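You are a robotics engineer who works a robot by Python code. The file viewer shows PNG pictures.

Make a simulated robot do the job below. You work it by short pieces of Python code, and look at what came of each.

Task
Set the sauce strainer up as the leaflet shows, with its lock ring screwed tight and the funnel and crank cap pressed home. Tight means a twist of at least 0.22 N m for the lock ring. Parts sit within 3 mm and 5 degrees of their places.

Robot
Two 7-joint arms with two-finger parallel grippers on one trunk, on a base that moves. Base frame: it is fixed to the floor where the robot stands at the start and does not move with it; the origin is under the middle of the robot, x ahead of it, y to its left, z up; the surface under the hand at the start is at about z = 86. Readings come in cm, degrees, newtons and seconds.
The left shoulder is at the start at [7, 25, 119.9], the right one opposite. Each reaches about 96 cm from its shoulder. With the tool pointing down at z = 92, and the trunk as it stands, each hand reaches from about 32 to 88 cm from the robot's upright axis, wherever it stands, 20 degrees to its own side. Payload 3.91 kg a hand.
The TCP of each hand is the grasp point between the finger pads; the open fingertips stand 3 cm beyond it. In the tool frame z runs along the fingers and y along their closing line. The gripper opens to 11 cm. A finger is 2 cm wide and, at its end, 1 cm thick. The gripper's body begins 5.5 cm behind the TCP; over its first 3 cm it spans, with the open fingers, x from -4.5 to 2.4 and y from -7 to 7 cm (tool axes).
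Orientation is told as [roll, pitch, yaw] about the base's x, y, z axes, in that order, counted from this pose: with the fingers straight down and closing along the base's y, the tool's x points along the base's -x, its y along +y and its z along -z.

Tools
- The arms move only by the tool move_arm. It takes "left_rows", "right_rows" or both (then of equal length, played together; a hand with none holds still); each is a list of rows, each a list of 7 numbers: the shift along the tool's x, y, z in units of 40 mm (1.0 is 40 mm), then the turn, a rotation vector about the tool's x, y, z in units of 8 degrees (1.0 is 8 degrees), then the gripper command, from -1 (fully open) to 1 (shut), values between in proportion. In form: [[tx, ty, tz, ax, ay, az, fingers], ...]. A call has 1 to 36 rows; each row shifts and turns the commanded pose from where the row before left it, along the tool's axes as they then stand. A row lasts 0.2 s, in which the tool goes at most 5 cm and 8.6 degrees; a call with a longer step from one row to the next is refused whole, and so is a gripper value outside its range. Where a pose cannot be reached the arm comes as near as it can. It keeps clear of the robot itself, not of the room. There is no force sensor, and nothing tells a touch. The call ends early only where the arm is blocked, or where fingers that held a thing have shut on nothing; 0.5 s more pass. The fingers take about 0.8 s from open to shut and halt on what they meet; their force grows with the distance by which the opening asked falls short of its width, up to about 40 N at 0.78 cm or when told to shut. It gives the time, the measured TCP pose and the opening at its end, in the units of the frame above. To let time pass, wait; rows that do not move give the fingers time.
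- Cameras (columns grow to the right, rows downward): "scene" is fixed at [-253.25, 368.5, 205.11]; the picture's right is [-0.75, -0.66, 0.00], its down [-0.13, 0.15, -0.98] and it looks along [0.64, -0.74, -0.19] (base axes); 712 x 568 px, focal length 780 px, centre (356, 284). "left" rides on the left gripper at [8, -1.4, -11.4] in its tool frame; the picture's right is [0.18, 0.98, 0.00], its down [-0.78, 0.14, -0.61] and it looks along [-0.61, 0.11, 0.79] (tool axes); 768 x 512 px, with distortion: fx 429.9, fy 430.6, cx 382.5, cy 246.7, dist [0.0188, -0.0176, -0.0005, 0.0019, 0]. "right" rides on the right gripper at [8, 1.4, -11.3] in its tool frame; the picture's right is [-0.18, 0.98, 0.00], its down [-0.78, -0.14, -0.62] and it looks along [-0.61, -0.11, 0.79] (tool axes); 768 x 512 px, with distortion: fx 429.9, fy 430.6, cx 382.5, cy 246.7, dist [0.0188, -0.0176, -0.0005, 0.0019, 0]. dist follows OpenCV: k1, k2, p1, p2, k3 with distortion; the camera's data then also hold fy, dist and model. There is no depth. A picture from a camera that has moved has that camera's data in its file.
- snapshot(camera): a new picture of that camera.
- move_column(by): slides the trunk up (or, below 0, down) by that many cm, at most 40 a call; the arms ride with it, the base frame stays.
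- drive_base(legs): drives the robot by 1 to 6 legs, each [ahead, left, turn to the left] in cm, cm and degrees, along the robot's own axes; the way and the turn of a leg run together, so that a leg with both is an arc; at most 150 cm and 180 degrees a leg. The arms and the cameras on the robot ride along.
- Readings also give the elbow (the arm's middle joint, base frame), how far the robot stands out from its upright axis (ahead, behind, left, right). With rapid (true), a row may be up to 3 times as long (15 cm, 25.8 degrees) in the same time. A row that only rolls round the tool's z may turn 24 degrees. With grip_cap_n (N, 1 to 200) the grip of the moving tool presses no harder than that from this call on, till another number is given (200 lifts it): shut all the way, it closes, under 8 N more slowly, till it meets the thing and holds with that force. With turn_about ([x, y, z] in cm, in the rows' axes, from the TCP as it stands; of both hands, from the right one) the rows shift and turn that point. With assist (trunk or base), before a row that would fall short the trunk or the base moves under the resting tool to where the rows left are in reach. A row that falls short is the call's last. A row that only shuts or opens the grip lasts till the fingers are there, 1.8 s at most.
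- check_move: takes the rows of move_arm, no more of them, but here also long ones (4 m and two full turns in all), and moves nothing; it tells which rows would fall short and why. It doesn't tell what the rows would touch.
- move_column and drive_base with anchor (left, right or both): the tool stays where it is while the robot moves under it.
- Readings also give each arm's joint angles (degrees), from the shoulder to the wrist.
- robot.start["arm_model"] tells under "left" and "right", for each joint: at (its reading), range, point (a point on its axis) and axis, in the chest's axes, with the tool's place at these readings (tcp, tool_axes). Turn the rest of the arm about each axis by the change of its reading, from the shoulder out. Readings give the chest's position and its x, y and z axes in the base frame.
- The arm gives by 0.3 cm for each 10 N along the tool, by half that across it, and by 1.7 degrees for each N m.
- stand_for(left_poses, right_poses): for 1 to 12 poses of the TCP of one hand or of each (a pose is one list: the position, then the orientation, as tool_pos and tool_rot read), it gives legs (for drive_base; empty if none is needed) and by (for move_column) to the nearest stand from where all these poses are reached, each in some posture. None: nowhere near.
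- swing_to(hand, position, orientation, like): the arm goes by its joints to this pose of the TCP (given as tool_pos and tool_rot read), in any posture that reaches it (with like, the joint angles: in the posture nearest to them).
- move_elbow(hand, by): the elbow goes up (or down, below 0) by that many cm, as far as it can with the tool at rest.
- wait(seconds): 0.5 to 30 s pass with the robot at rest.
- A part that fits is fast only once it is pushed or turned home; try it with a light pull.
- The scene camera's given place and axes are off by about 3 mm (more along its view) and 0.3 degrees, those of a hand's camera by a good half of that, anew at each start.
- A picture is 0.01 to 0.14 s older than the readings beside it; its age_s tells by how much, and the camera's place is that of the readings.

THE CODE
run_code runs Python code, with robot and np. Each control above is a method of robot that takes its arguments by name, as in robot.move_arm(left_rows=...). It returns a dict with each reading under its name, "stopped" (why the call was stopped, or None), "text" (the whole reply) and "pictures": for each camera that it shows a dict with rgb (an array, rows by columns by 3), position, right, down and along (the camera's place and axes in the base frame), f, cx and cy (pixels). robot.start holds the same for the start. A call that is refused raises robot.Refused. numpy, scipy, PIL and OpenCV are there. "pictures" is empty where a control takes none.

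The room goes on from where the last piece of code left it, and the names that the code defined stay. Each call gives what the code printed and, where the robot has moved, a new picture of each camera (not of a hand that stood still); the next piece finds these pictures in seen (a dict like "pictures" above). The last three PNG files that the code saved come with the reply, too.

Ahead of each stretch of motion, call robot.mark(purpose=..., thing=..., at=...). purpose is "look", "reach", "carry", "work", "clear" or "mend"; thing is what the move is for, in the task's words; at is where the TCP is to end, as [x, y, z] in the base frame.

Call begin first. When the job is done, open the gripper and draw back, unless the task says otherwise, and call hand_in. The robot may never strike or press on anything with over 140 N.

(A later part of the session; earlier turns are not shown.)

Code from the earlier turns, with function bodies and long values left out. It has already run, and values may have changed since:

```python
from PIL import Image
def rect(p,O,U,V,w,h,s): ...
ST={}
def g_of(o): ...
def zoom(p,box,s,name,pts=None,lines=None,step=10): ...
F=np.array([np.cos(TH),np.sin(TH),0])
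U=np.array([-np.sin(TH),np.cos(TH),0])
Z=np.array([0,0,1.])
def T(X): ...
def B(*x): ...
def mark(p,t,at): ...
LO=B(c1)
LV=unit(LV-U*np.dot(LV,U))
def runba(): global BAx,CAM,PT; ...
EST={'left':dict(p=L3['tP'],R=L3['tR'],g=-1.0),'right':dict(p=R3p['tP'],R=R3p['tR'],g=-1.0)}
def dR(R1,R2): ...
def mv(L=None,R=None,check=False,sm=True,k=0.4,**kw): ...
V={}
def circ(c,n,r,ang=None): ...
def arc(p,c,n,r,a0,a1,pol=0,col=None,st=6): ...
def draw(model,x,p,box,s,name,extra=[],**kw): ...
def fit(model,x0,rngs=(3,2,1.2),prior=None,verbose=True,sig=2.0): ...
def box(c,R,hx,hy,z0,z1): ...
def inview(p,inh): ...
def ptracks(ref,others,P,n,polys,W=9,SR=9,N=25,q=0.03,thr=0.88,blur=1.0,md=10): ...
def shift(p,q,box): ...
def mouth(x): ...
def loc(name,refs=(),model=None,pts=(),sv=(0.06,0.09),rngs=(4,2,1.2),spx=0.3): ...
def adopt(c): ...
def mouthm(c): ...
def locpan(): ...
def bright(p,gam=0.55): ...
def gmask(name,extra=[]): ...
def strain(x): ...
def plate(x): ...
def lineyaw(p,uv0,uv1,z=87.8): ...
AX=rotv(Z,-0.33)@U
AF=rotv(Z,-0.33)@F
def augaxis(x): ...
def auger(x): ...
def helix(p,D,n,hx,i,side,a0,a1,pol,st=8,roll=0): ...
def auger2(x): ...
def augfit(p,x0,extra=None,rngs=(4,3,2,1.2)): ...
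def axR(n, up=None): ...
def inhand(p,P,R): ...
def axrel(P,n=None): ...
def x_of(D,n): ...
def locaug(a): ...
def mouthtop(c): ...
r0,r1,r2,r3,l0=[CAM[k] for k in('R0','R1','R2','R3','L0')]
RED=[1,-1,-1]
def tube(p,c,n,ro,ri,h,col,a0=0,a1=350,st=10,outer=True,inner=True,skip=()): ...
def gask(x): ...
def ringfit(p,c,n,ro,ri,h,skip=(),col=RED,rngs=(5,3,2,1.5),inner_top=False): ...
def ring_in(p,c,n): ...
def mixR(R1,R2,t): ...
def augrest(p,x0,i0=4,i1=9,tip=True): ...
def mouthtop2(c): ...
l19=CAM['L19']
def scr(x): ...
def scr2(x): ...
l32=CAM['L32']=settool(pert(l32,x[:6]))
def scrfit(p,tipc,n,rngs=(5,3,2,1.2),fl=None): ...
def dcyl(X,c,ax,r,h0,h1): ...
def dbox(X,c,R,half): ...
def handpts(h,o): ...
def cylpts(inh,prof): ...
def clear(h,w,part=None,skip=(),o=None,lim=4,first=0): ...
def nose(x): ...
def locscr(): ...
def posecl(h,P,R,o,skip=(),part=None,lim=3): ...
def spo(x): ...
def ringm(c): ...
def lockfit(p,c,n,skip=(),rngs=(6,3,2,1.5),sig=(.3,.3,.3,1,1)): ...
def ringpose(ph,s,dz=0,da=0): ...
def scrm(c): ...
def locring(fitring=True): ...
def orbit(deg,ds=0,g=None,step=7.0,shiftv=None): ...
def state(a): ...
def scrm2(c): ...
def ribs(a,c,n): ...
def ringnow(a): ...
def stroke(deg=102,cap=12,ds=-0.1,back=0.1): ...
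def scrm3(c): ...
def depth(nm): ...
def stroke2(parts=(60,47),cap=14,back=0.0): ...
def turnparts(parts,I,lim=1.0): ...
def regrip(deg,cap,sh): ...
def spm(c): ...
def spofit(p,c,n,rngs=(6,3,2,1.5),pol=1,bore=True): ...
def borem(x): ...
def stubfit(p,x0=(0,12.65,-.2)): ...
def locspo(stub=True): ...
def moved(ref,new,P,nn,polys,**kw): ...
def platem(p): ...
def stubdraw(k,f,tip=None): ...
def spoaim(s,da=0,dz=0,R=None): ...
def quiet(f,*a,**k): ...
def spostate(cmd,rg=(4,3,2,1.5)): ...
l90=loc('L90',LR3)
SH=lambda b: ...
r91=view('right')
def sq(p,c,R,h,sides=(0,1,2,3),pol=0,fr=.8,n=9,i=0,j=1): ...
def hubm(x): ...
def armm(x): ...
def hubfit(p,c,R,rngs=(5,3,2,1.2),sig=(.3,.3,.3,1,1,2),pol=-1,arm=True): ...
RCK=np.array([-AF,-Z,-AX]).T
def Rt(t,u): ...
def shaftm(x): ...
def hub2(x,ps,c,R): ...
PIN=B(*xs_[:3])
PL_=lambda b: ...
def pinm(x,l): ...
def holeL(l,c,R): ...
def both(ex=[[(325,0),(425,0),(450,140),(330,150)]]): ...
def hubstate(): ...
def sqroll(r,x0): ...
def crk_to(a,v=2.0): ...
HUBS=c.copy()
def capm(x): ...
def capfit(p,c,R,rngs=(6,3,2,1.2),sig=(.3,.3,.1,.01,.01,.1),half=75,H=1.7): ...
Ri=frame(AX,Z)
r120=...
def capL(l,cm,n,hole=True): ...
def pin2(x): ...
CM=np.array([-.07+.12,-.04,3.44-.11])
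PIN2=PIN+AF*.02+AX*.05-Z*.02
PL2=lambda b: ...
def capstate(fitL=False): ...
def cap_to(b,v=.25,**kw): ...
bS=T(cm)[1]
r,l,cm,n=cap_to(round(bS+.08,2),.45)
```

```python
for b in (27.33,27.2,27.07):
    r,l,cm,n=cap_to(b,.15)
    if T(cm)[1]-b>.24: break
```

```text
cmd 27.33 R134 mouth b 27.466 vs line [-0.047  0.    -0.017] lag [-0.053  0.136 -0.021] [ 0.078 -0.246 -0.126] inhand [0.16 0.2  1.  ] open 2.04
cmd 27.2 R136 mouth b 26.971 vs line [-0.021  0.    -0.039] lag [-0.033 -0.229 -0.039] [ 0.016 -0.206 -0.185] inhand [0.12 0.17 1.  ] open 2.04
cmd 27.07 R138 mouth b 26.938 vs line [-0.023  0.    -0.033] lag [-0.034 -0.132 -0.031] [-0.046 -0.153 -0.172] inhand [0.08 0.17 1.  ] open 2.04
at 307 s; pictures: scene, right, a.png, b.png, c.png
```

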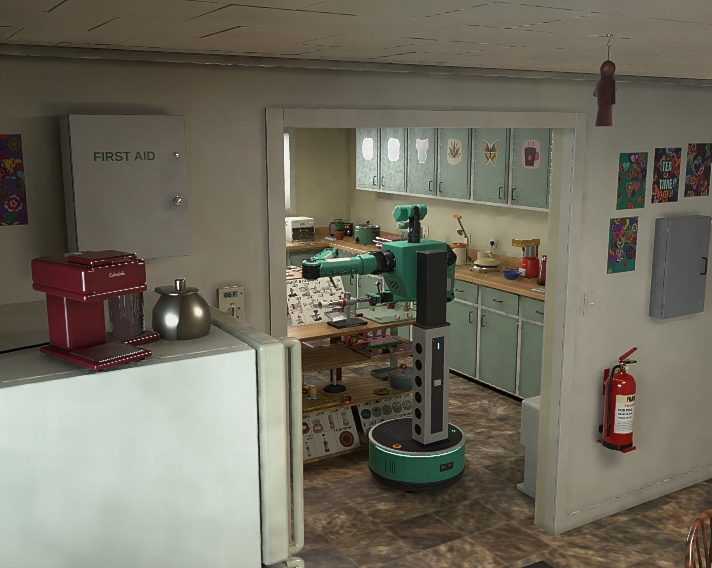

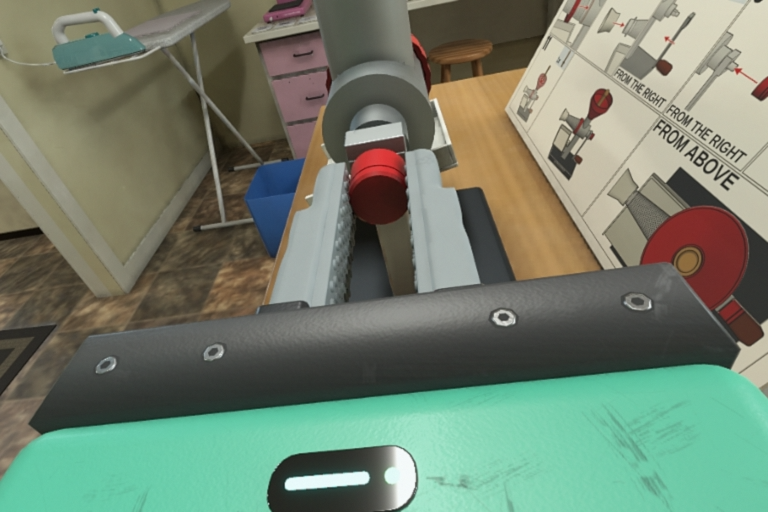

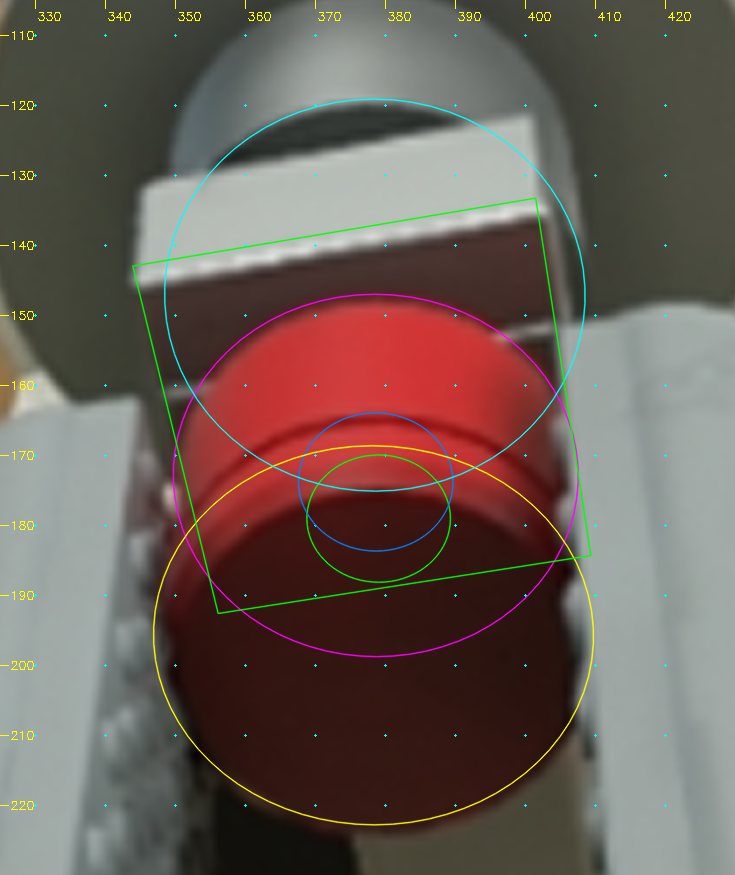

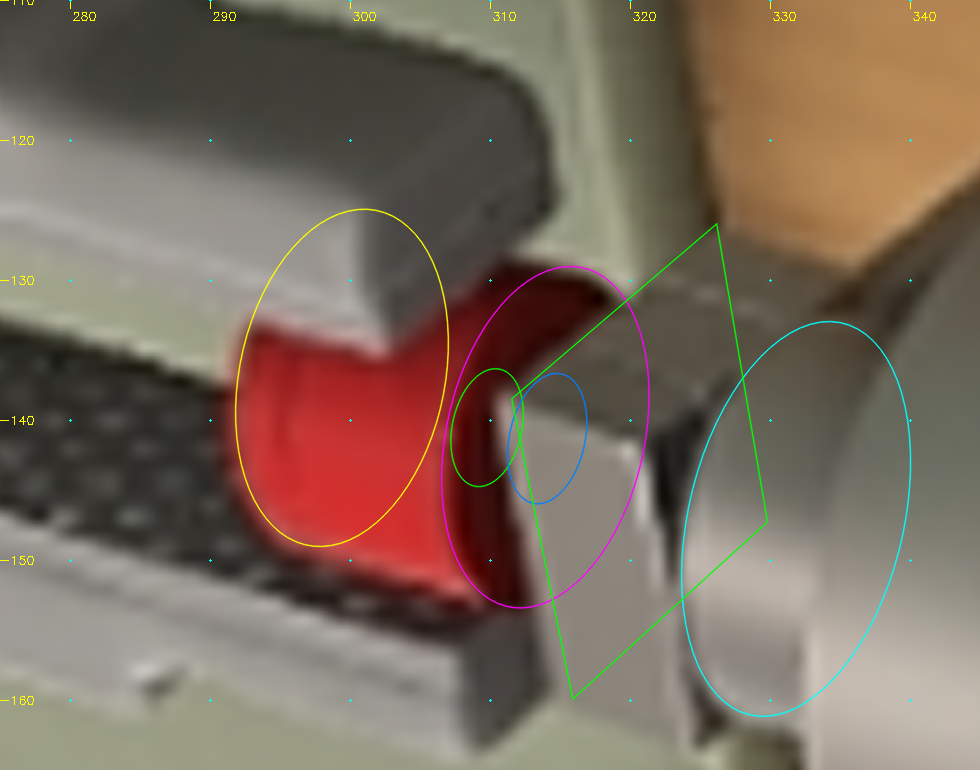

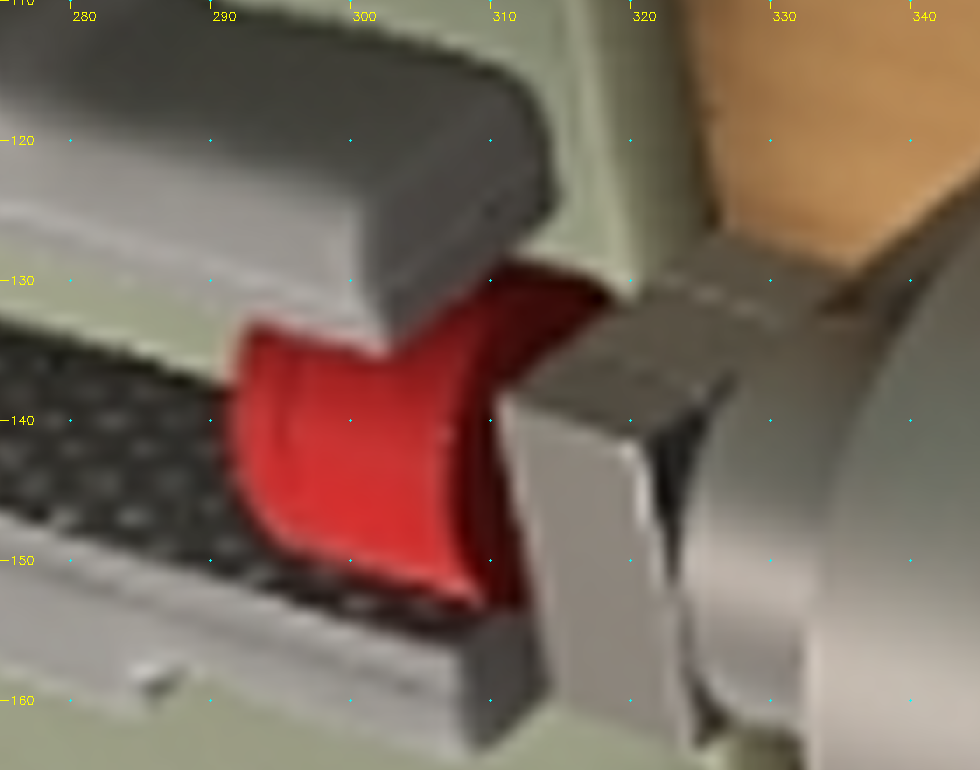

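```python
mark('mend','crank cap',PL2(25.6)-Ri@CM)
r,l,cm,n=cap_to(25.6,.5)
```

```text
cmd 25.6 R140 mouth b 25.439 vs line [-0.004 -0.    -0.073] lag [-0.013 -0.162 -0.068] [-0.09  -0.129 -0.144] inhand [0.09 0.14 1.  ] open 2.04
at 308 s; pictures: scene, right, a.png, b.png, c.png
```

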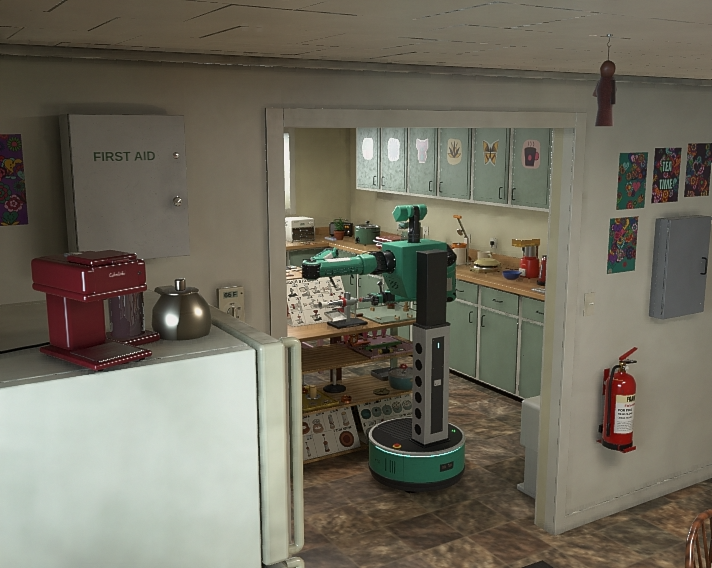

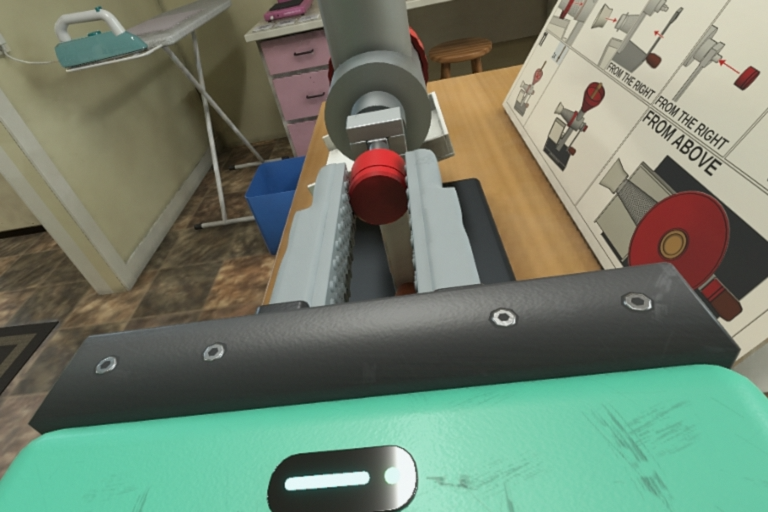

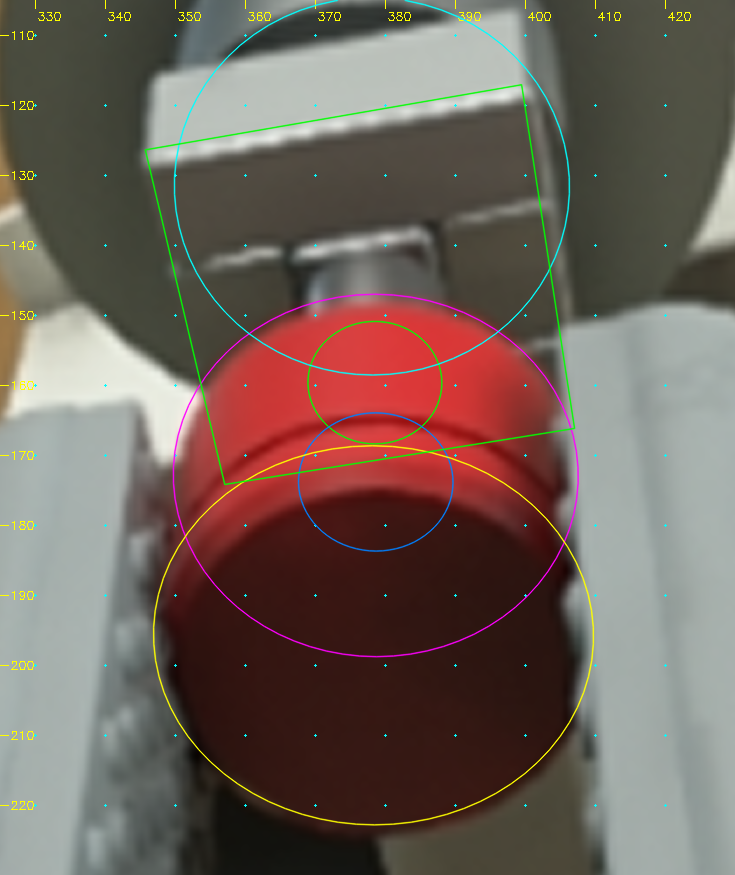

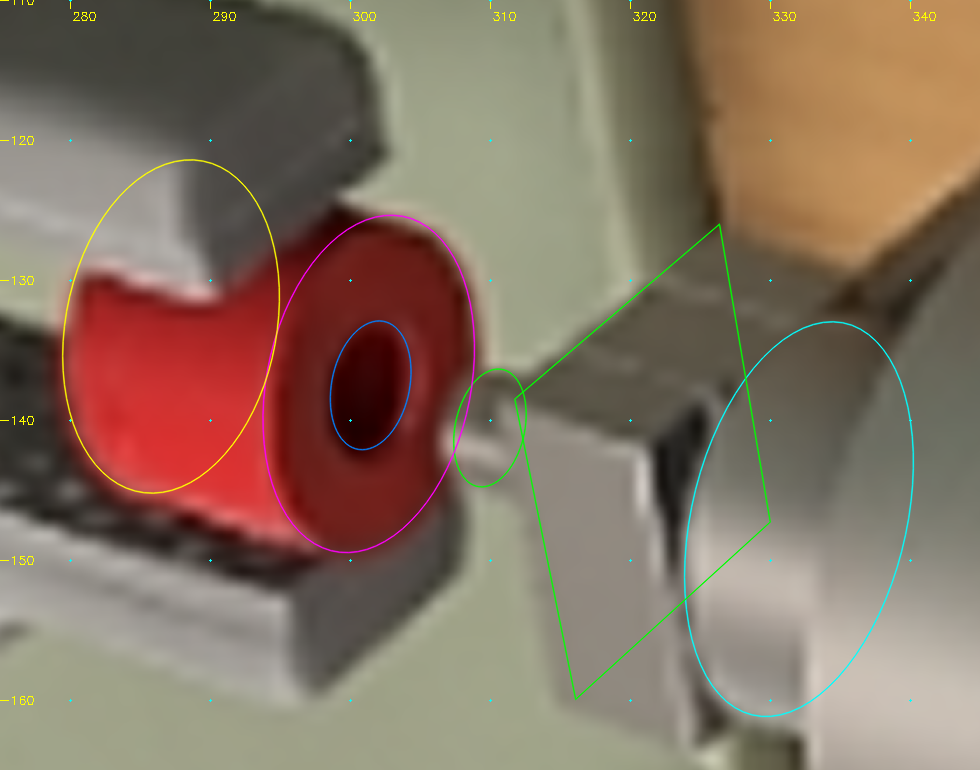

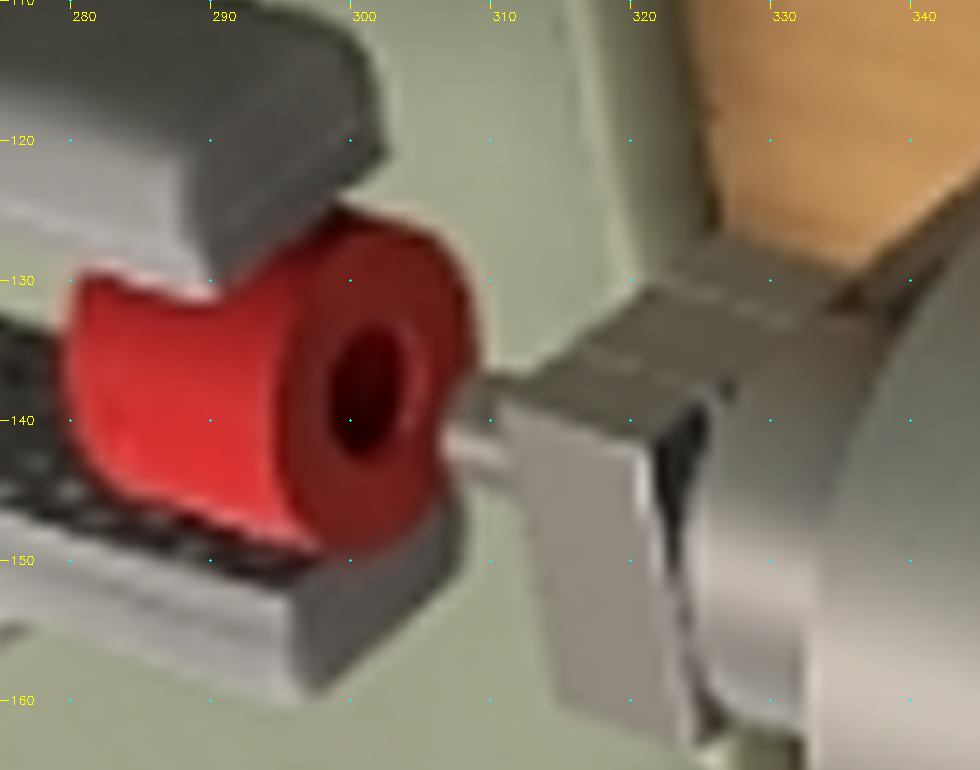

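```python
mark('work','crank cap',PL2(27.55)-Ri@CM)
r,l,cm,n=cap_to(27.1,.35)
if T(cm)[1]>26.85:
    r,l,cm,n=cap_to(29.0,.3)
    if T(cm)[1]>27.5:
        r,l,cm,n=cap_to(27.7,.45)
        r,l,cm,n=cap_to(27.42,.15)
```

```text
cmd 27.1 R142 mouth b 27.061 vs line [-0.037  0.    -0.049] lag [-0.046 -0.039 -0.048] [-0.011 -0.184 -0.14 ] inhand [0.11 0.18 1.  ] open 2.04
cmd 29.0 R144 mouth b 27.550 vs line [-0.03   0.    -0.003] lag [-0.036 -1.45  -0.009] [ 0.103 -0.238  0.047] inhand [0.12 0.23 1.  ] open 2.04
cmd 27.7 R146 mouth b 27.561 vs line [-0.022  0.    -0.009] lag [-0.021 -0.139 -0.007] [-0.035 -0.201  0.026] inhand [0.13 0.23 1.  ] open 2.04
cmd 27.42 R148 mouth b 27.471 vs line [-0.011  0.    -0.008] lag [-0.013  0.051 -0.005] [-0.06  -0.183 -0.035] inhand [0.13 0.21 1.  ] open 2.04
at 314 s; pictures: scene, right, a.png, b.png, c.png
```

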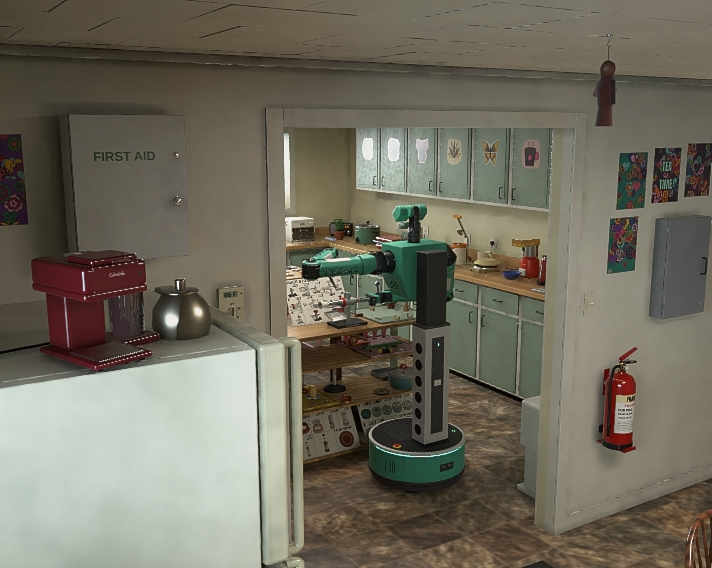

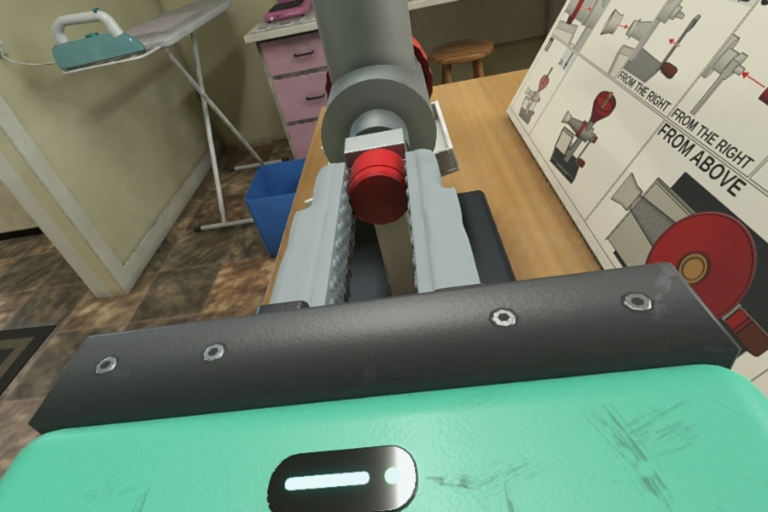

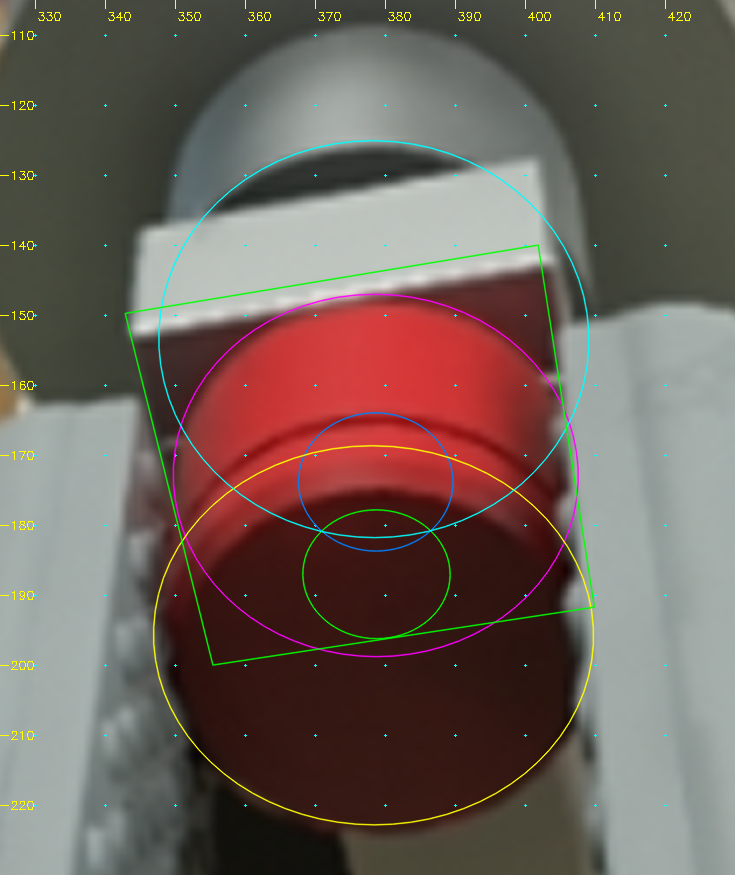

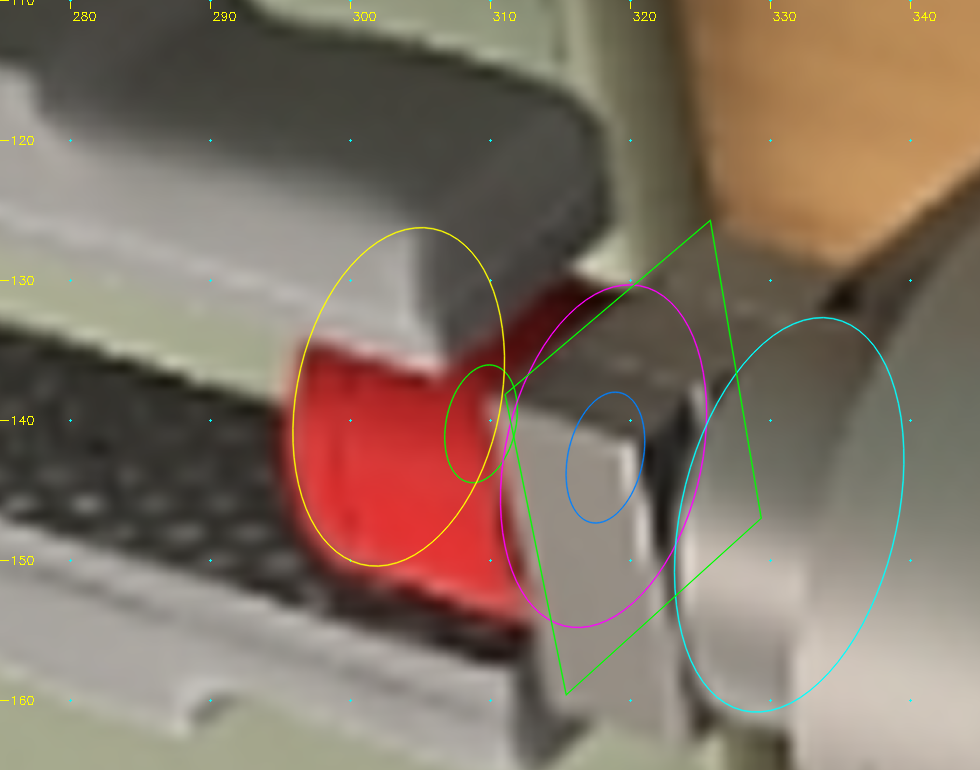

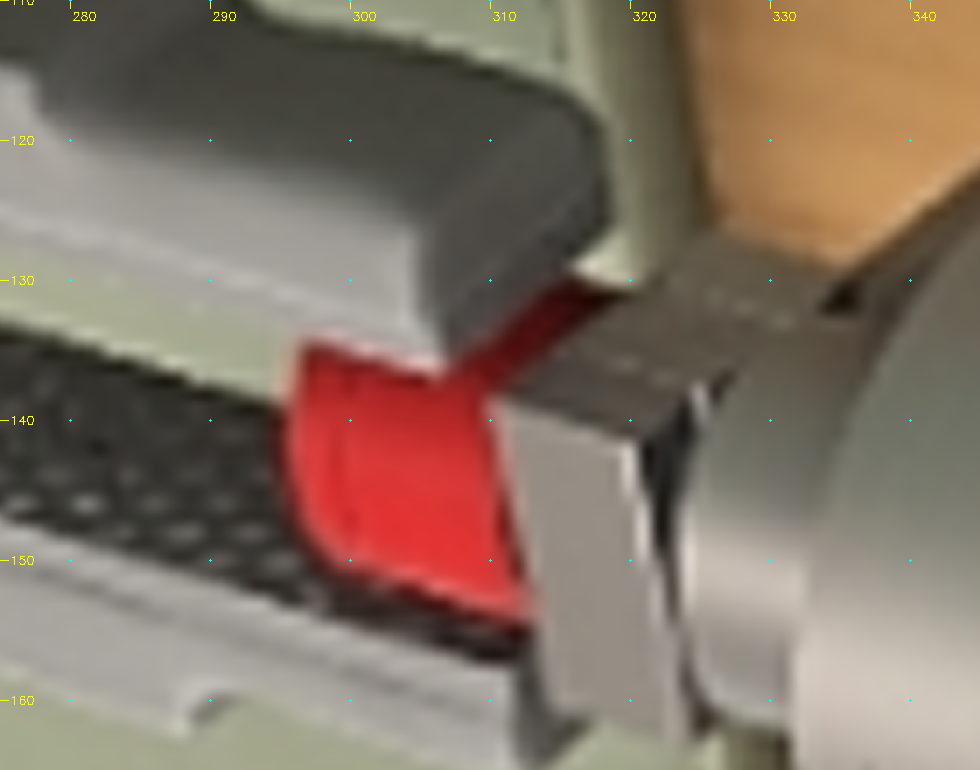

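```python
r148,l149,cm0,n0=r,l,cm.copy(),n.copy()
mark('clear','crank cap',EST['right']['p']-AX*5)
mv(R=[(None,None,g_of(4.2))],k=0,sm=False); r,l,cm,n=capstate()
Rcap=np.array([AF,Z,-AX]).T
for p in (r148,r):
    c,R,m,x=capfit(p,cm0-n0*1.76,Rcap,rngs=(3,2,1.2),sig=(.3,.3,.01,3,3,.001),half=60,H=1.76); print(T(c))
draw(m,x,r,(325,105,430,230),7,'a.png')
```

```text
t 314.6 stopped: None chest z 131.72
  right at [ 52.672  23.947 100.8  ] err [-0.038 -0.143 -0.137] [0.   0.1  0.03] open 4.24 q [ 35.  30. -66.  99. 136. -29.  88.] elb [ 33. -27. 103.]
R150 mouth b 27.238 vs line [ 0.014  0.    -0.122] lag [ 0.007 -0.182 -0.122] [ 0.    -0.156 -0.112] inhand [-1.88 -5.94  0.97] open 4.24
fit [ 0.022 -0.11   0.003  4.737  0.336  0.   ] 
 sd [0.022 0.025 0.01  1.27  1.162 0.001] 
  [(14, -0.09, 0.41), (10, -0.19, 0.25)]
[ 52.688  25.708 100.871]
fit [-0.004 -0.037  0.001 -0.175 -2.916  0.   ] 
 sd [0.016 0.017 0.01  0.847 0.848 0.001] 
  [(15, -0.04, 0.16), (11, -0.08, 0.37)]
[ 52.663  25.71  100.944]
at 315 s; pictures: scene, right, b.png, c.png, a.png
```

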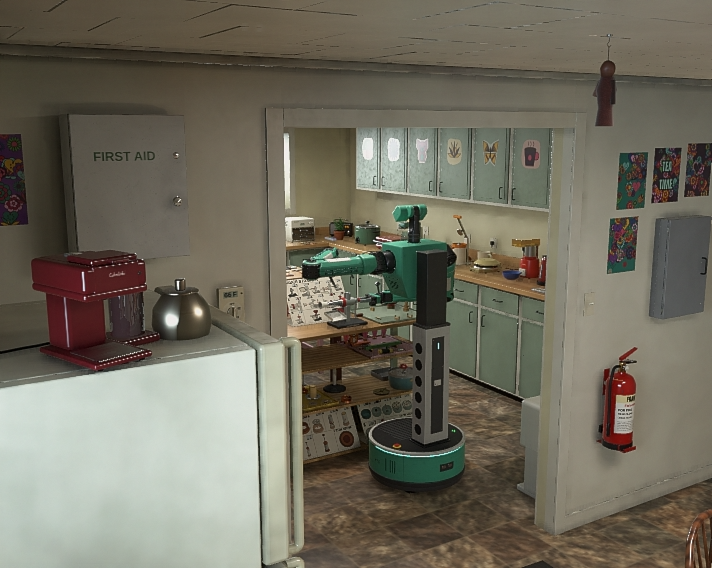

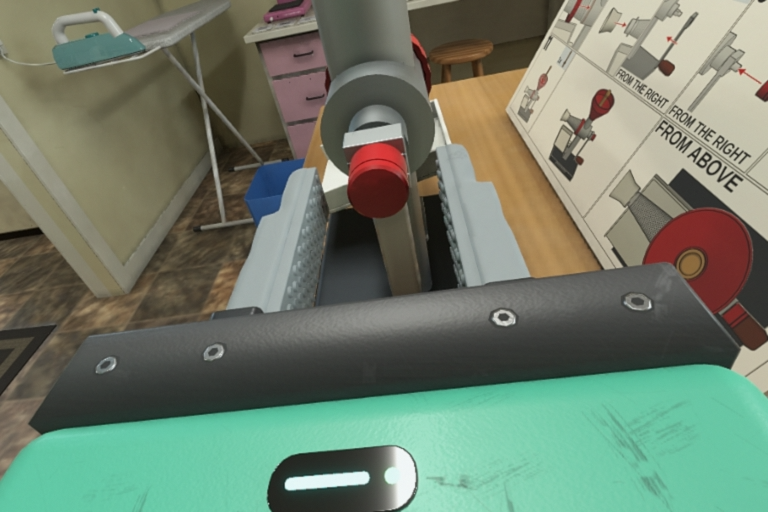

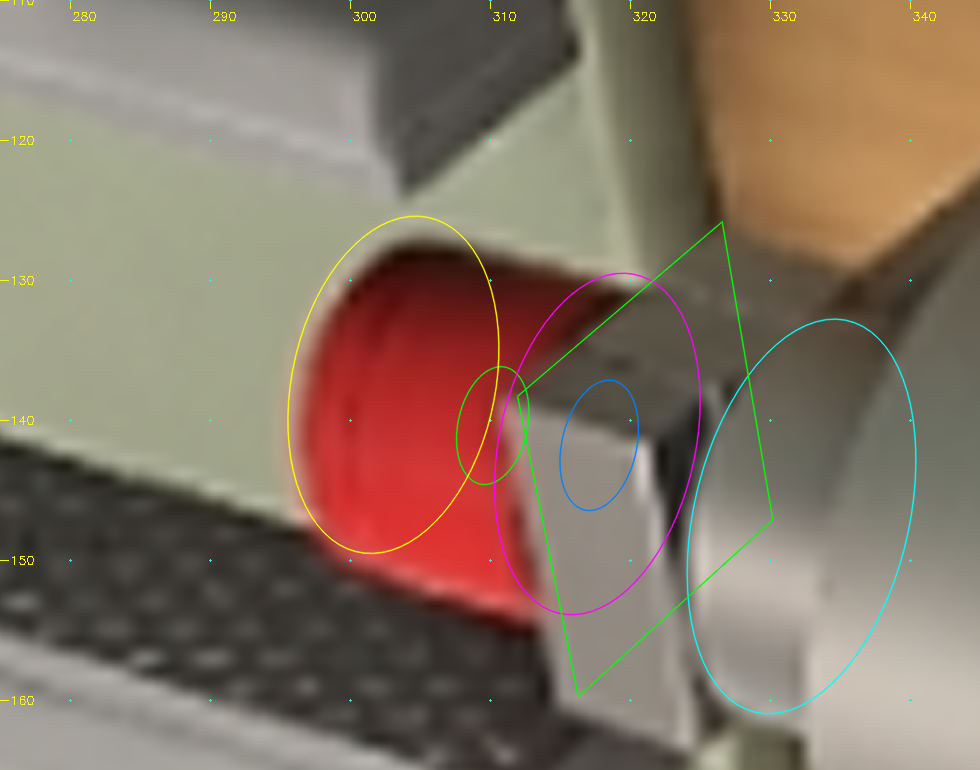

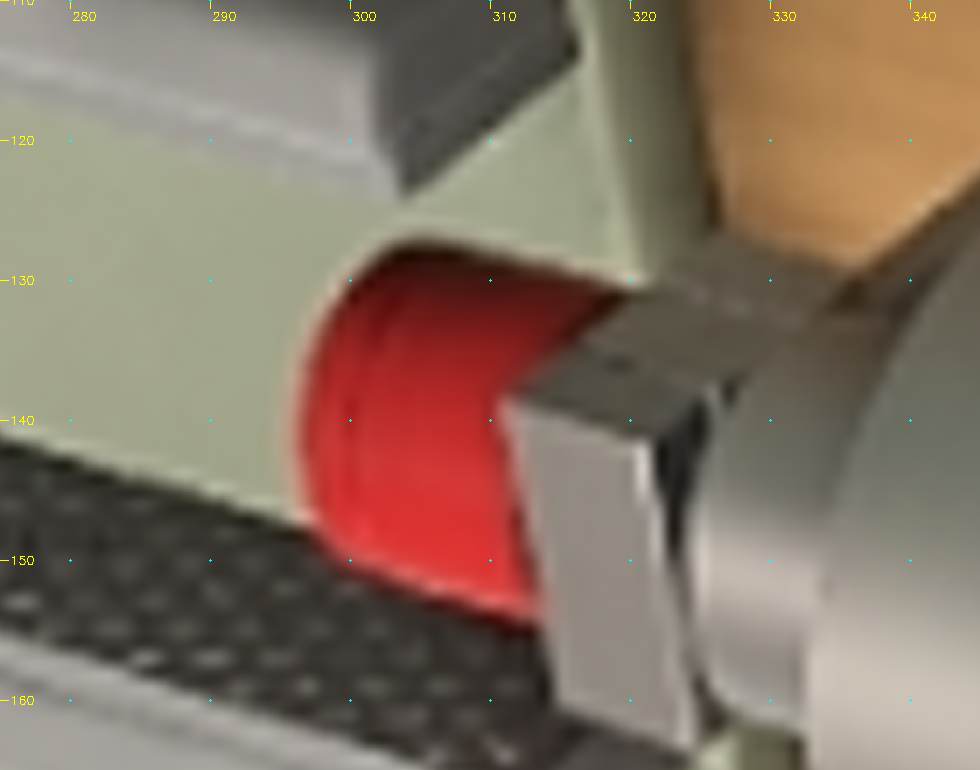

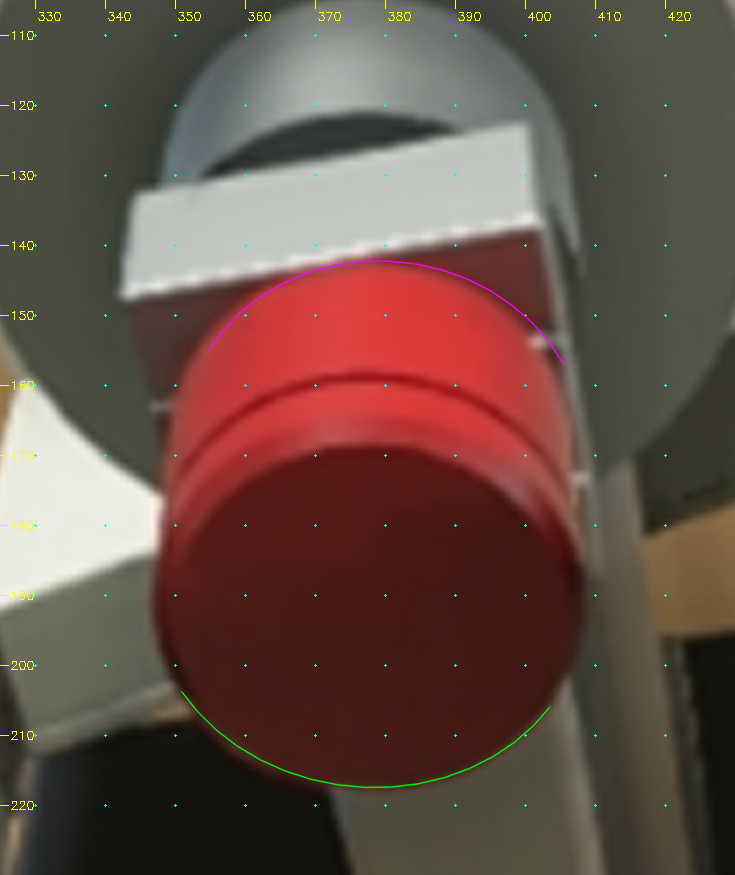

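```python
r150,l151=r,l
def hopm(x):
    c=B(*x[:3]); ro,hb=x[3],x[4]
    return [arc(r0,c,Z,ro,-150,120,-1,RED,st=8),arc(r91,c,Z,ro,0,60,-1,RED,st=8),arc(r91,c,Z,ro,90,130,-1,RED,st=8),arc(r91,c-Z*hb,Z,ro,-115,-70,-1,RED,st=8),arc(r2,c,Z,ro,120,280,-1,RED,st=8),arc(l32,c-Z*hb,Z,ro,130,160,-1,RED,st=6),arc(l32,c-Z*hb,Z,ro,195,230,-1,RED,st=6),arc(l32,c,Z,ro,130,210,-1,st=6)]
xo=fit(hopm,[75.5,-13.8,97.5,6.3,1.5],rngs=(12,8,4,2,1.2))
c=B(*xo[:3])
draw(hopm,xo,r91,(135,90,305,240),6,'a.png',extra=[circ(c,Z,xo[3])]); draw(hopm,xo,l32,(370,0,620,110),5,'b.png'); draw(hopm,xo,r0,(340,120,480,250),7,'c.png')
```

```text
fit [ 75.268 -13.359  95.999   6.789  -1.079] 
 sd [0.019 0.01  0.025 0.008 0.044] 
  [(22, 0.01, 0.11), (1, -0.32, 0.32), (1, -1.08, 1.08), (1, 0.09, 0.09), (11, -0.28, 0.41), 0, (2, -0.15, 0.15), (14, 0.03, 0.18)]
at 315 s; pictures: a.png, b.png, c.png
```

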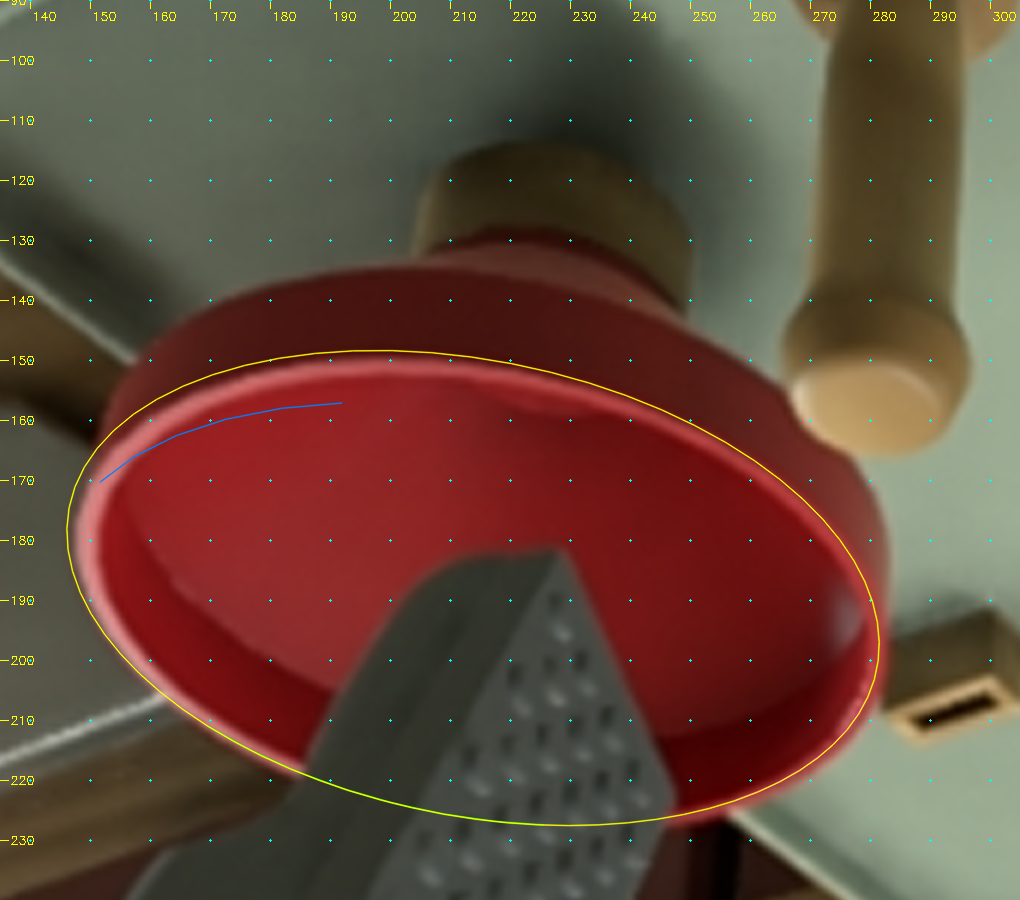

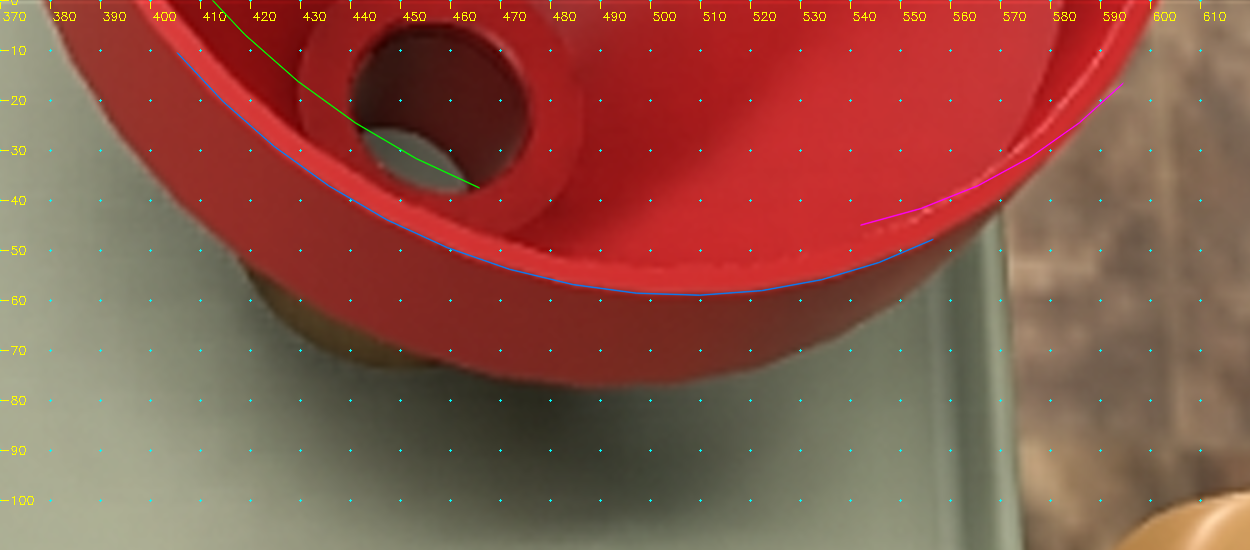

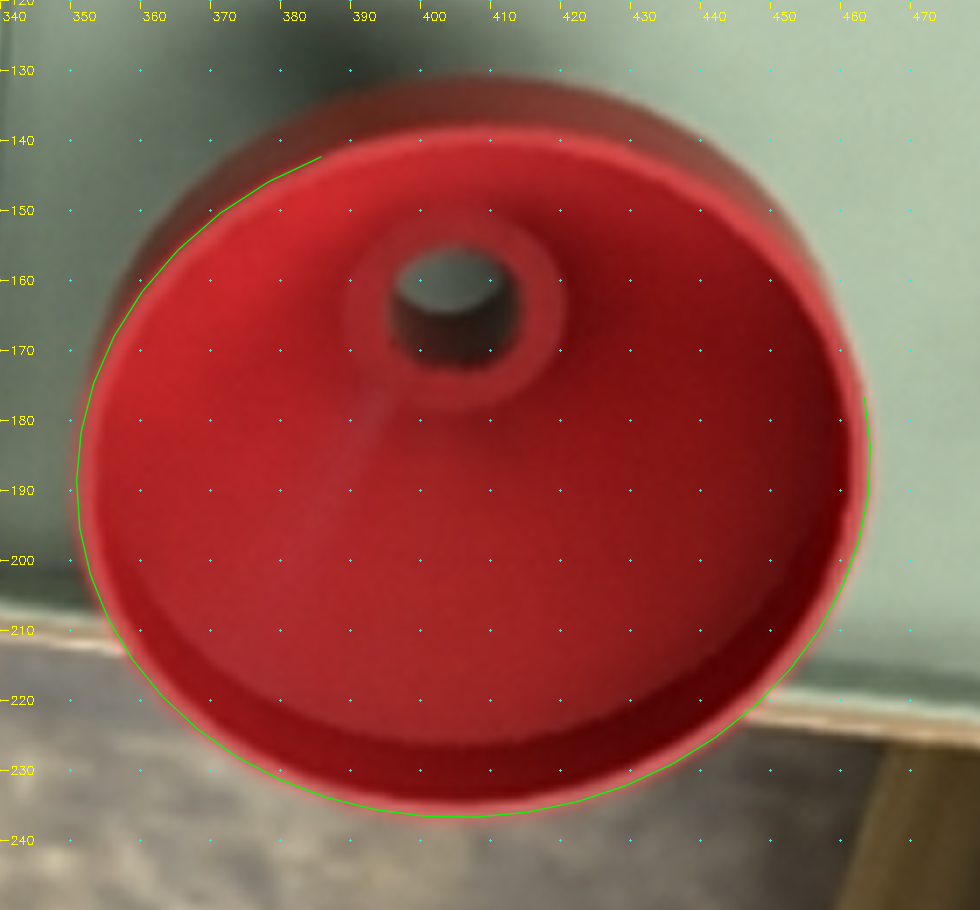

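```python
def az(p,c): v=p['position']-c; return np.degrees(np.arctan2(v@U,v@F))
c0=B(75.3,-13.3,96.2); A={p['name']:round(az(p,c0)) for p in(r0,r91,r2,l32)}; print(A)
def hopm(x):
    c=B(*x[:3]); ro,hb,ri,hf,rh,hn=x[3:]; o=[]
    for p,w in((r0,60),(r91,60),(r2,50),(l32,40)):
        a=A[p['name']]; o+=[arc(p,c,Z,ro,a-w,a+w,-1,st=6),arc(p,c-Z*hb,Z,ro,a-w,a-25,-1,RED,st=5),arc(p,c-Z*hb,Z,ro,a+25,a+w,-1,RED,st=5)]
    a=A['R0']+180; o+=[arc(r0,c,Z,ri,a-80,a+80,1,st=8),arc(r0,c,Z,ro,a-80,a+80,-1,RED,st=8)]
    a=A['R91']+180; o+=[arc(r91,c,Z,ri,a-90,a-30,1,st=8),arc(r91,c,Z,ri,a+45,a+80,1,st=8)]
    for p in(r0,l32,r2):
        a=A[p['name']]+180; o+=[arc(p,c-Z*hf,Z,rh,a-100,a+100,1,RED,st=15),arc(p,c-Z*hn,Z,rh,a-35,a+35,-1,st=10)]
    return o
xo=fit(hopm,[75.3,-13.3,96.25,6.7,2.0,6.4,7.0,1.25,9.5],rngs=(5,3,2,1.2))
HT=c=B(*xo[:3])
draw(hopm,xo,r91,(135,90,305,240),6,'a.png'); draw(hopm,xo,l32,(370,0,620,110),5,'b.png')
zoom(bright(l19),(620,180,768,512),3,'c.png',lines=[circ(c,Z,xo[3]),circ(c-Z*xo[4],Z,xo[3]),circ(c-Z*xo[6],Z,xo[7]),circ(c-Z*xo[8],Z,xo[7])],step=20)
```

```text
{'R0': -166, 'R91': -138, 'R2': 157, 'L32': 154}
fit [ 75.139 -13.342  96.142   6.741   1.911   6.463   7.232   1.336   9.506] 
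 sd [0.012 0.007 0.016 0.01  0.019 0.016 0.038 0.016 0.035] 
  [(18, 0.13, 0.32), (8, 0.43, 0.43), (8, -0.18, 0.23), (20, 0.12, 0.2), (6, -0.37, 0.37), (8, 0.28, 0.28), (16, 0.02, 0.08), (6, 0.0, 0.0), (6, -0.02, 0.04), (12, -0.45, 0.46), (1, -1.28, 1.28), (4, -0.19, 0.23), (21, -0.15, 0.38), (16, -0.03, 0.56), (8, 0.4, 0.4), (5, -0.17, 0.17), (14, 0.0, 0.21), (8, -0.23, 0.31), (10, -0.1, 0.48), (8, 0.32, 0.32), (13, 0.16, 0.16), (8, -0.24, 0.24)]
at 315 s; pictures: a.png, b.png, c.png
```

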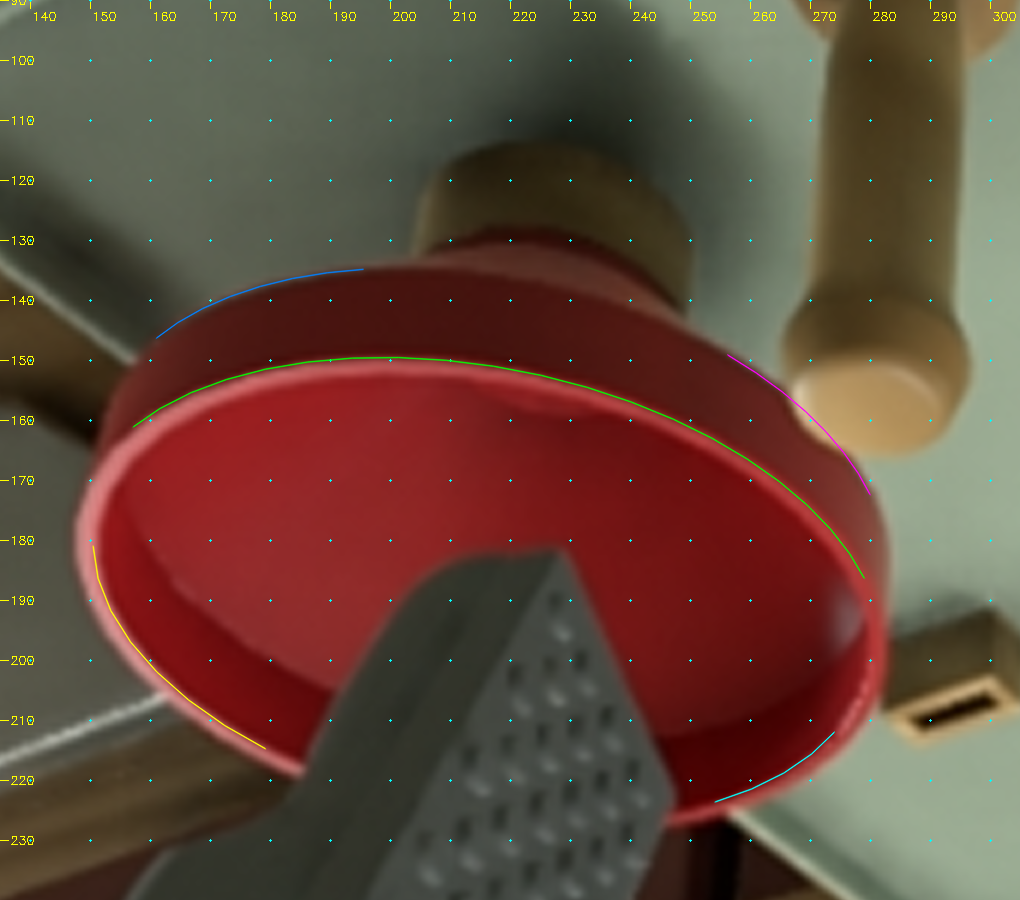

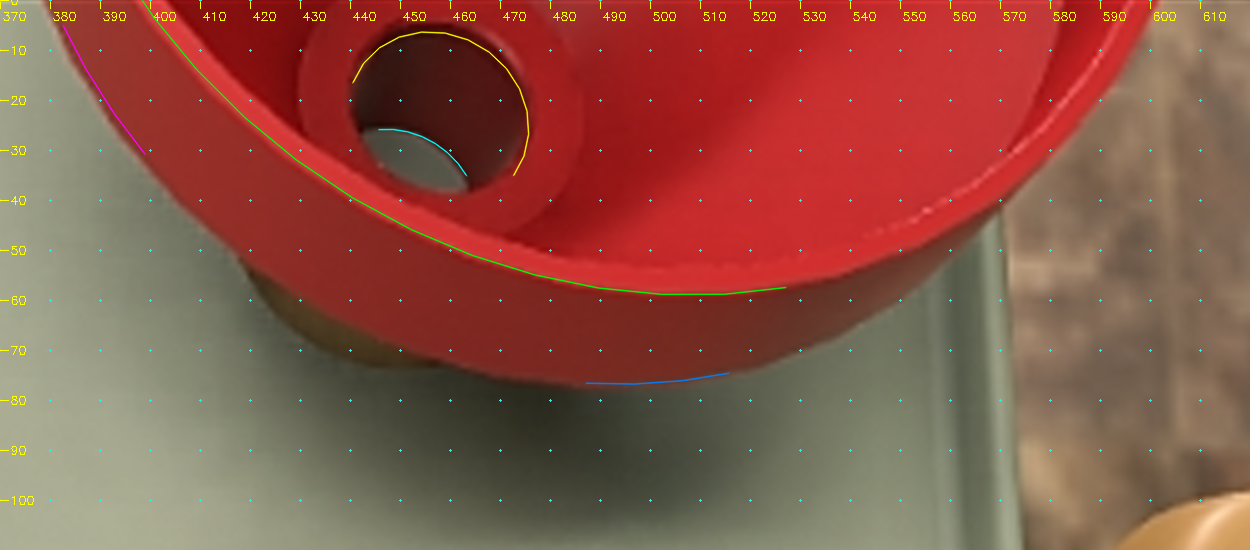

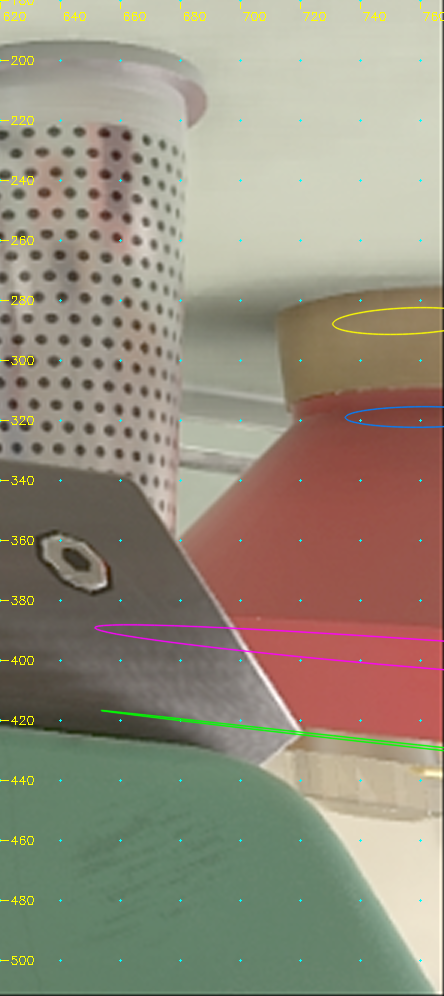

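```python
ims=[]
for p,bx,s in ((r91,(250,35,330,175),6),(l32,(470,85,655,225),4),(l90,(80,70,185,150),7)):
    zoom(bright(p,.8),bx,s,'a.png'); ims.append(np.array(Image.open('a.png')))
H=840; W=sum(i.shape[1] for i in ims); o=np.zeros((H,W,3),np.uint8); x=0
for i in ims: o[:i.shape[0],x:x+i.shape[1]]=i; x+=i.shape[1]
Image.fromarray(o).save('a.png')
O=LO+U*43+LV*31
Image.fromarray(rect(CAM['L3'],O+(-LV*19),-U,-LV,44,13,36)).save('b.png')
Image.fromarray(rect(CAM['L72'],O+(-LV*12)-U*20,-U,-LV,24,20,50)).save('c.png')
```

```text
at 315 s; pictures: a.png, b.png, c.png
```

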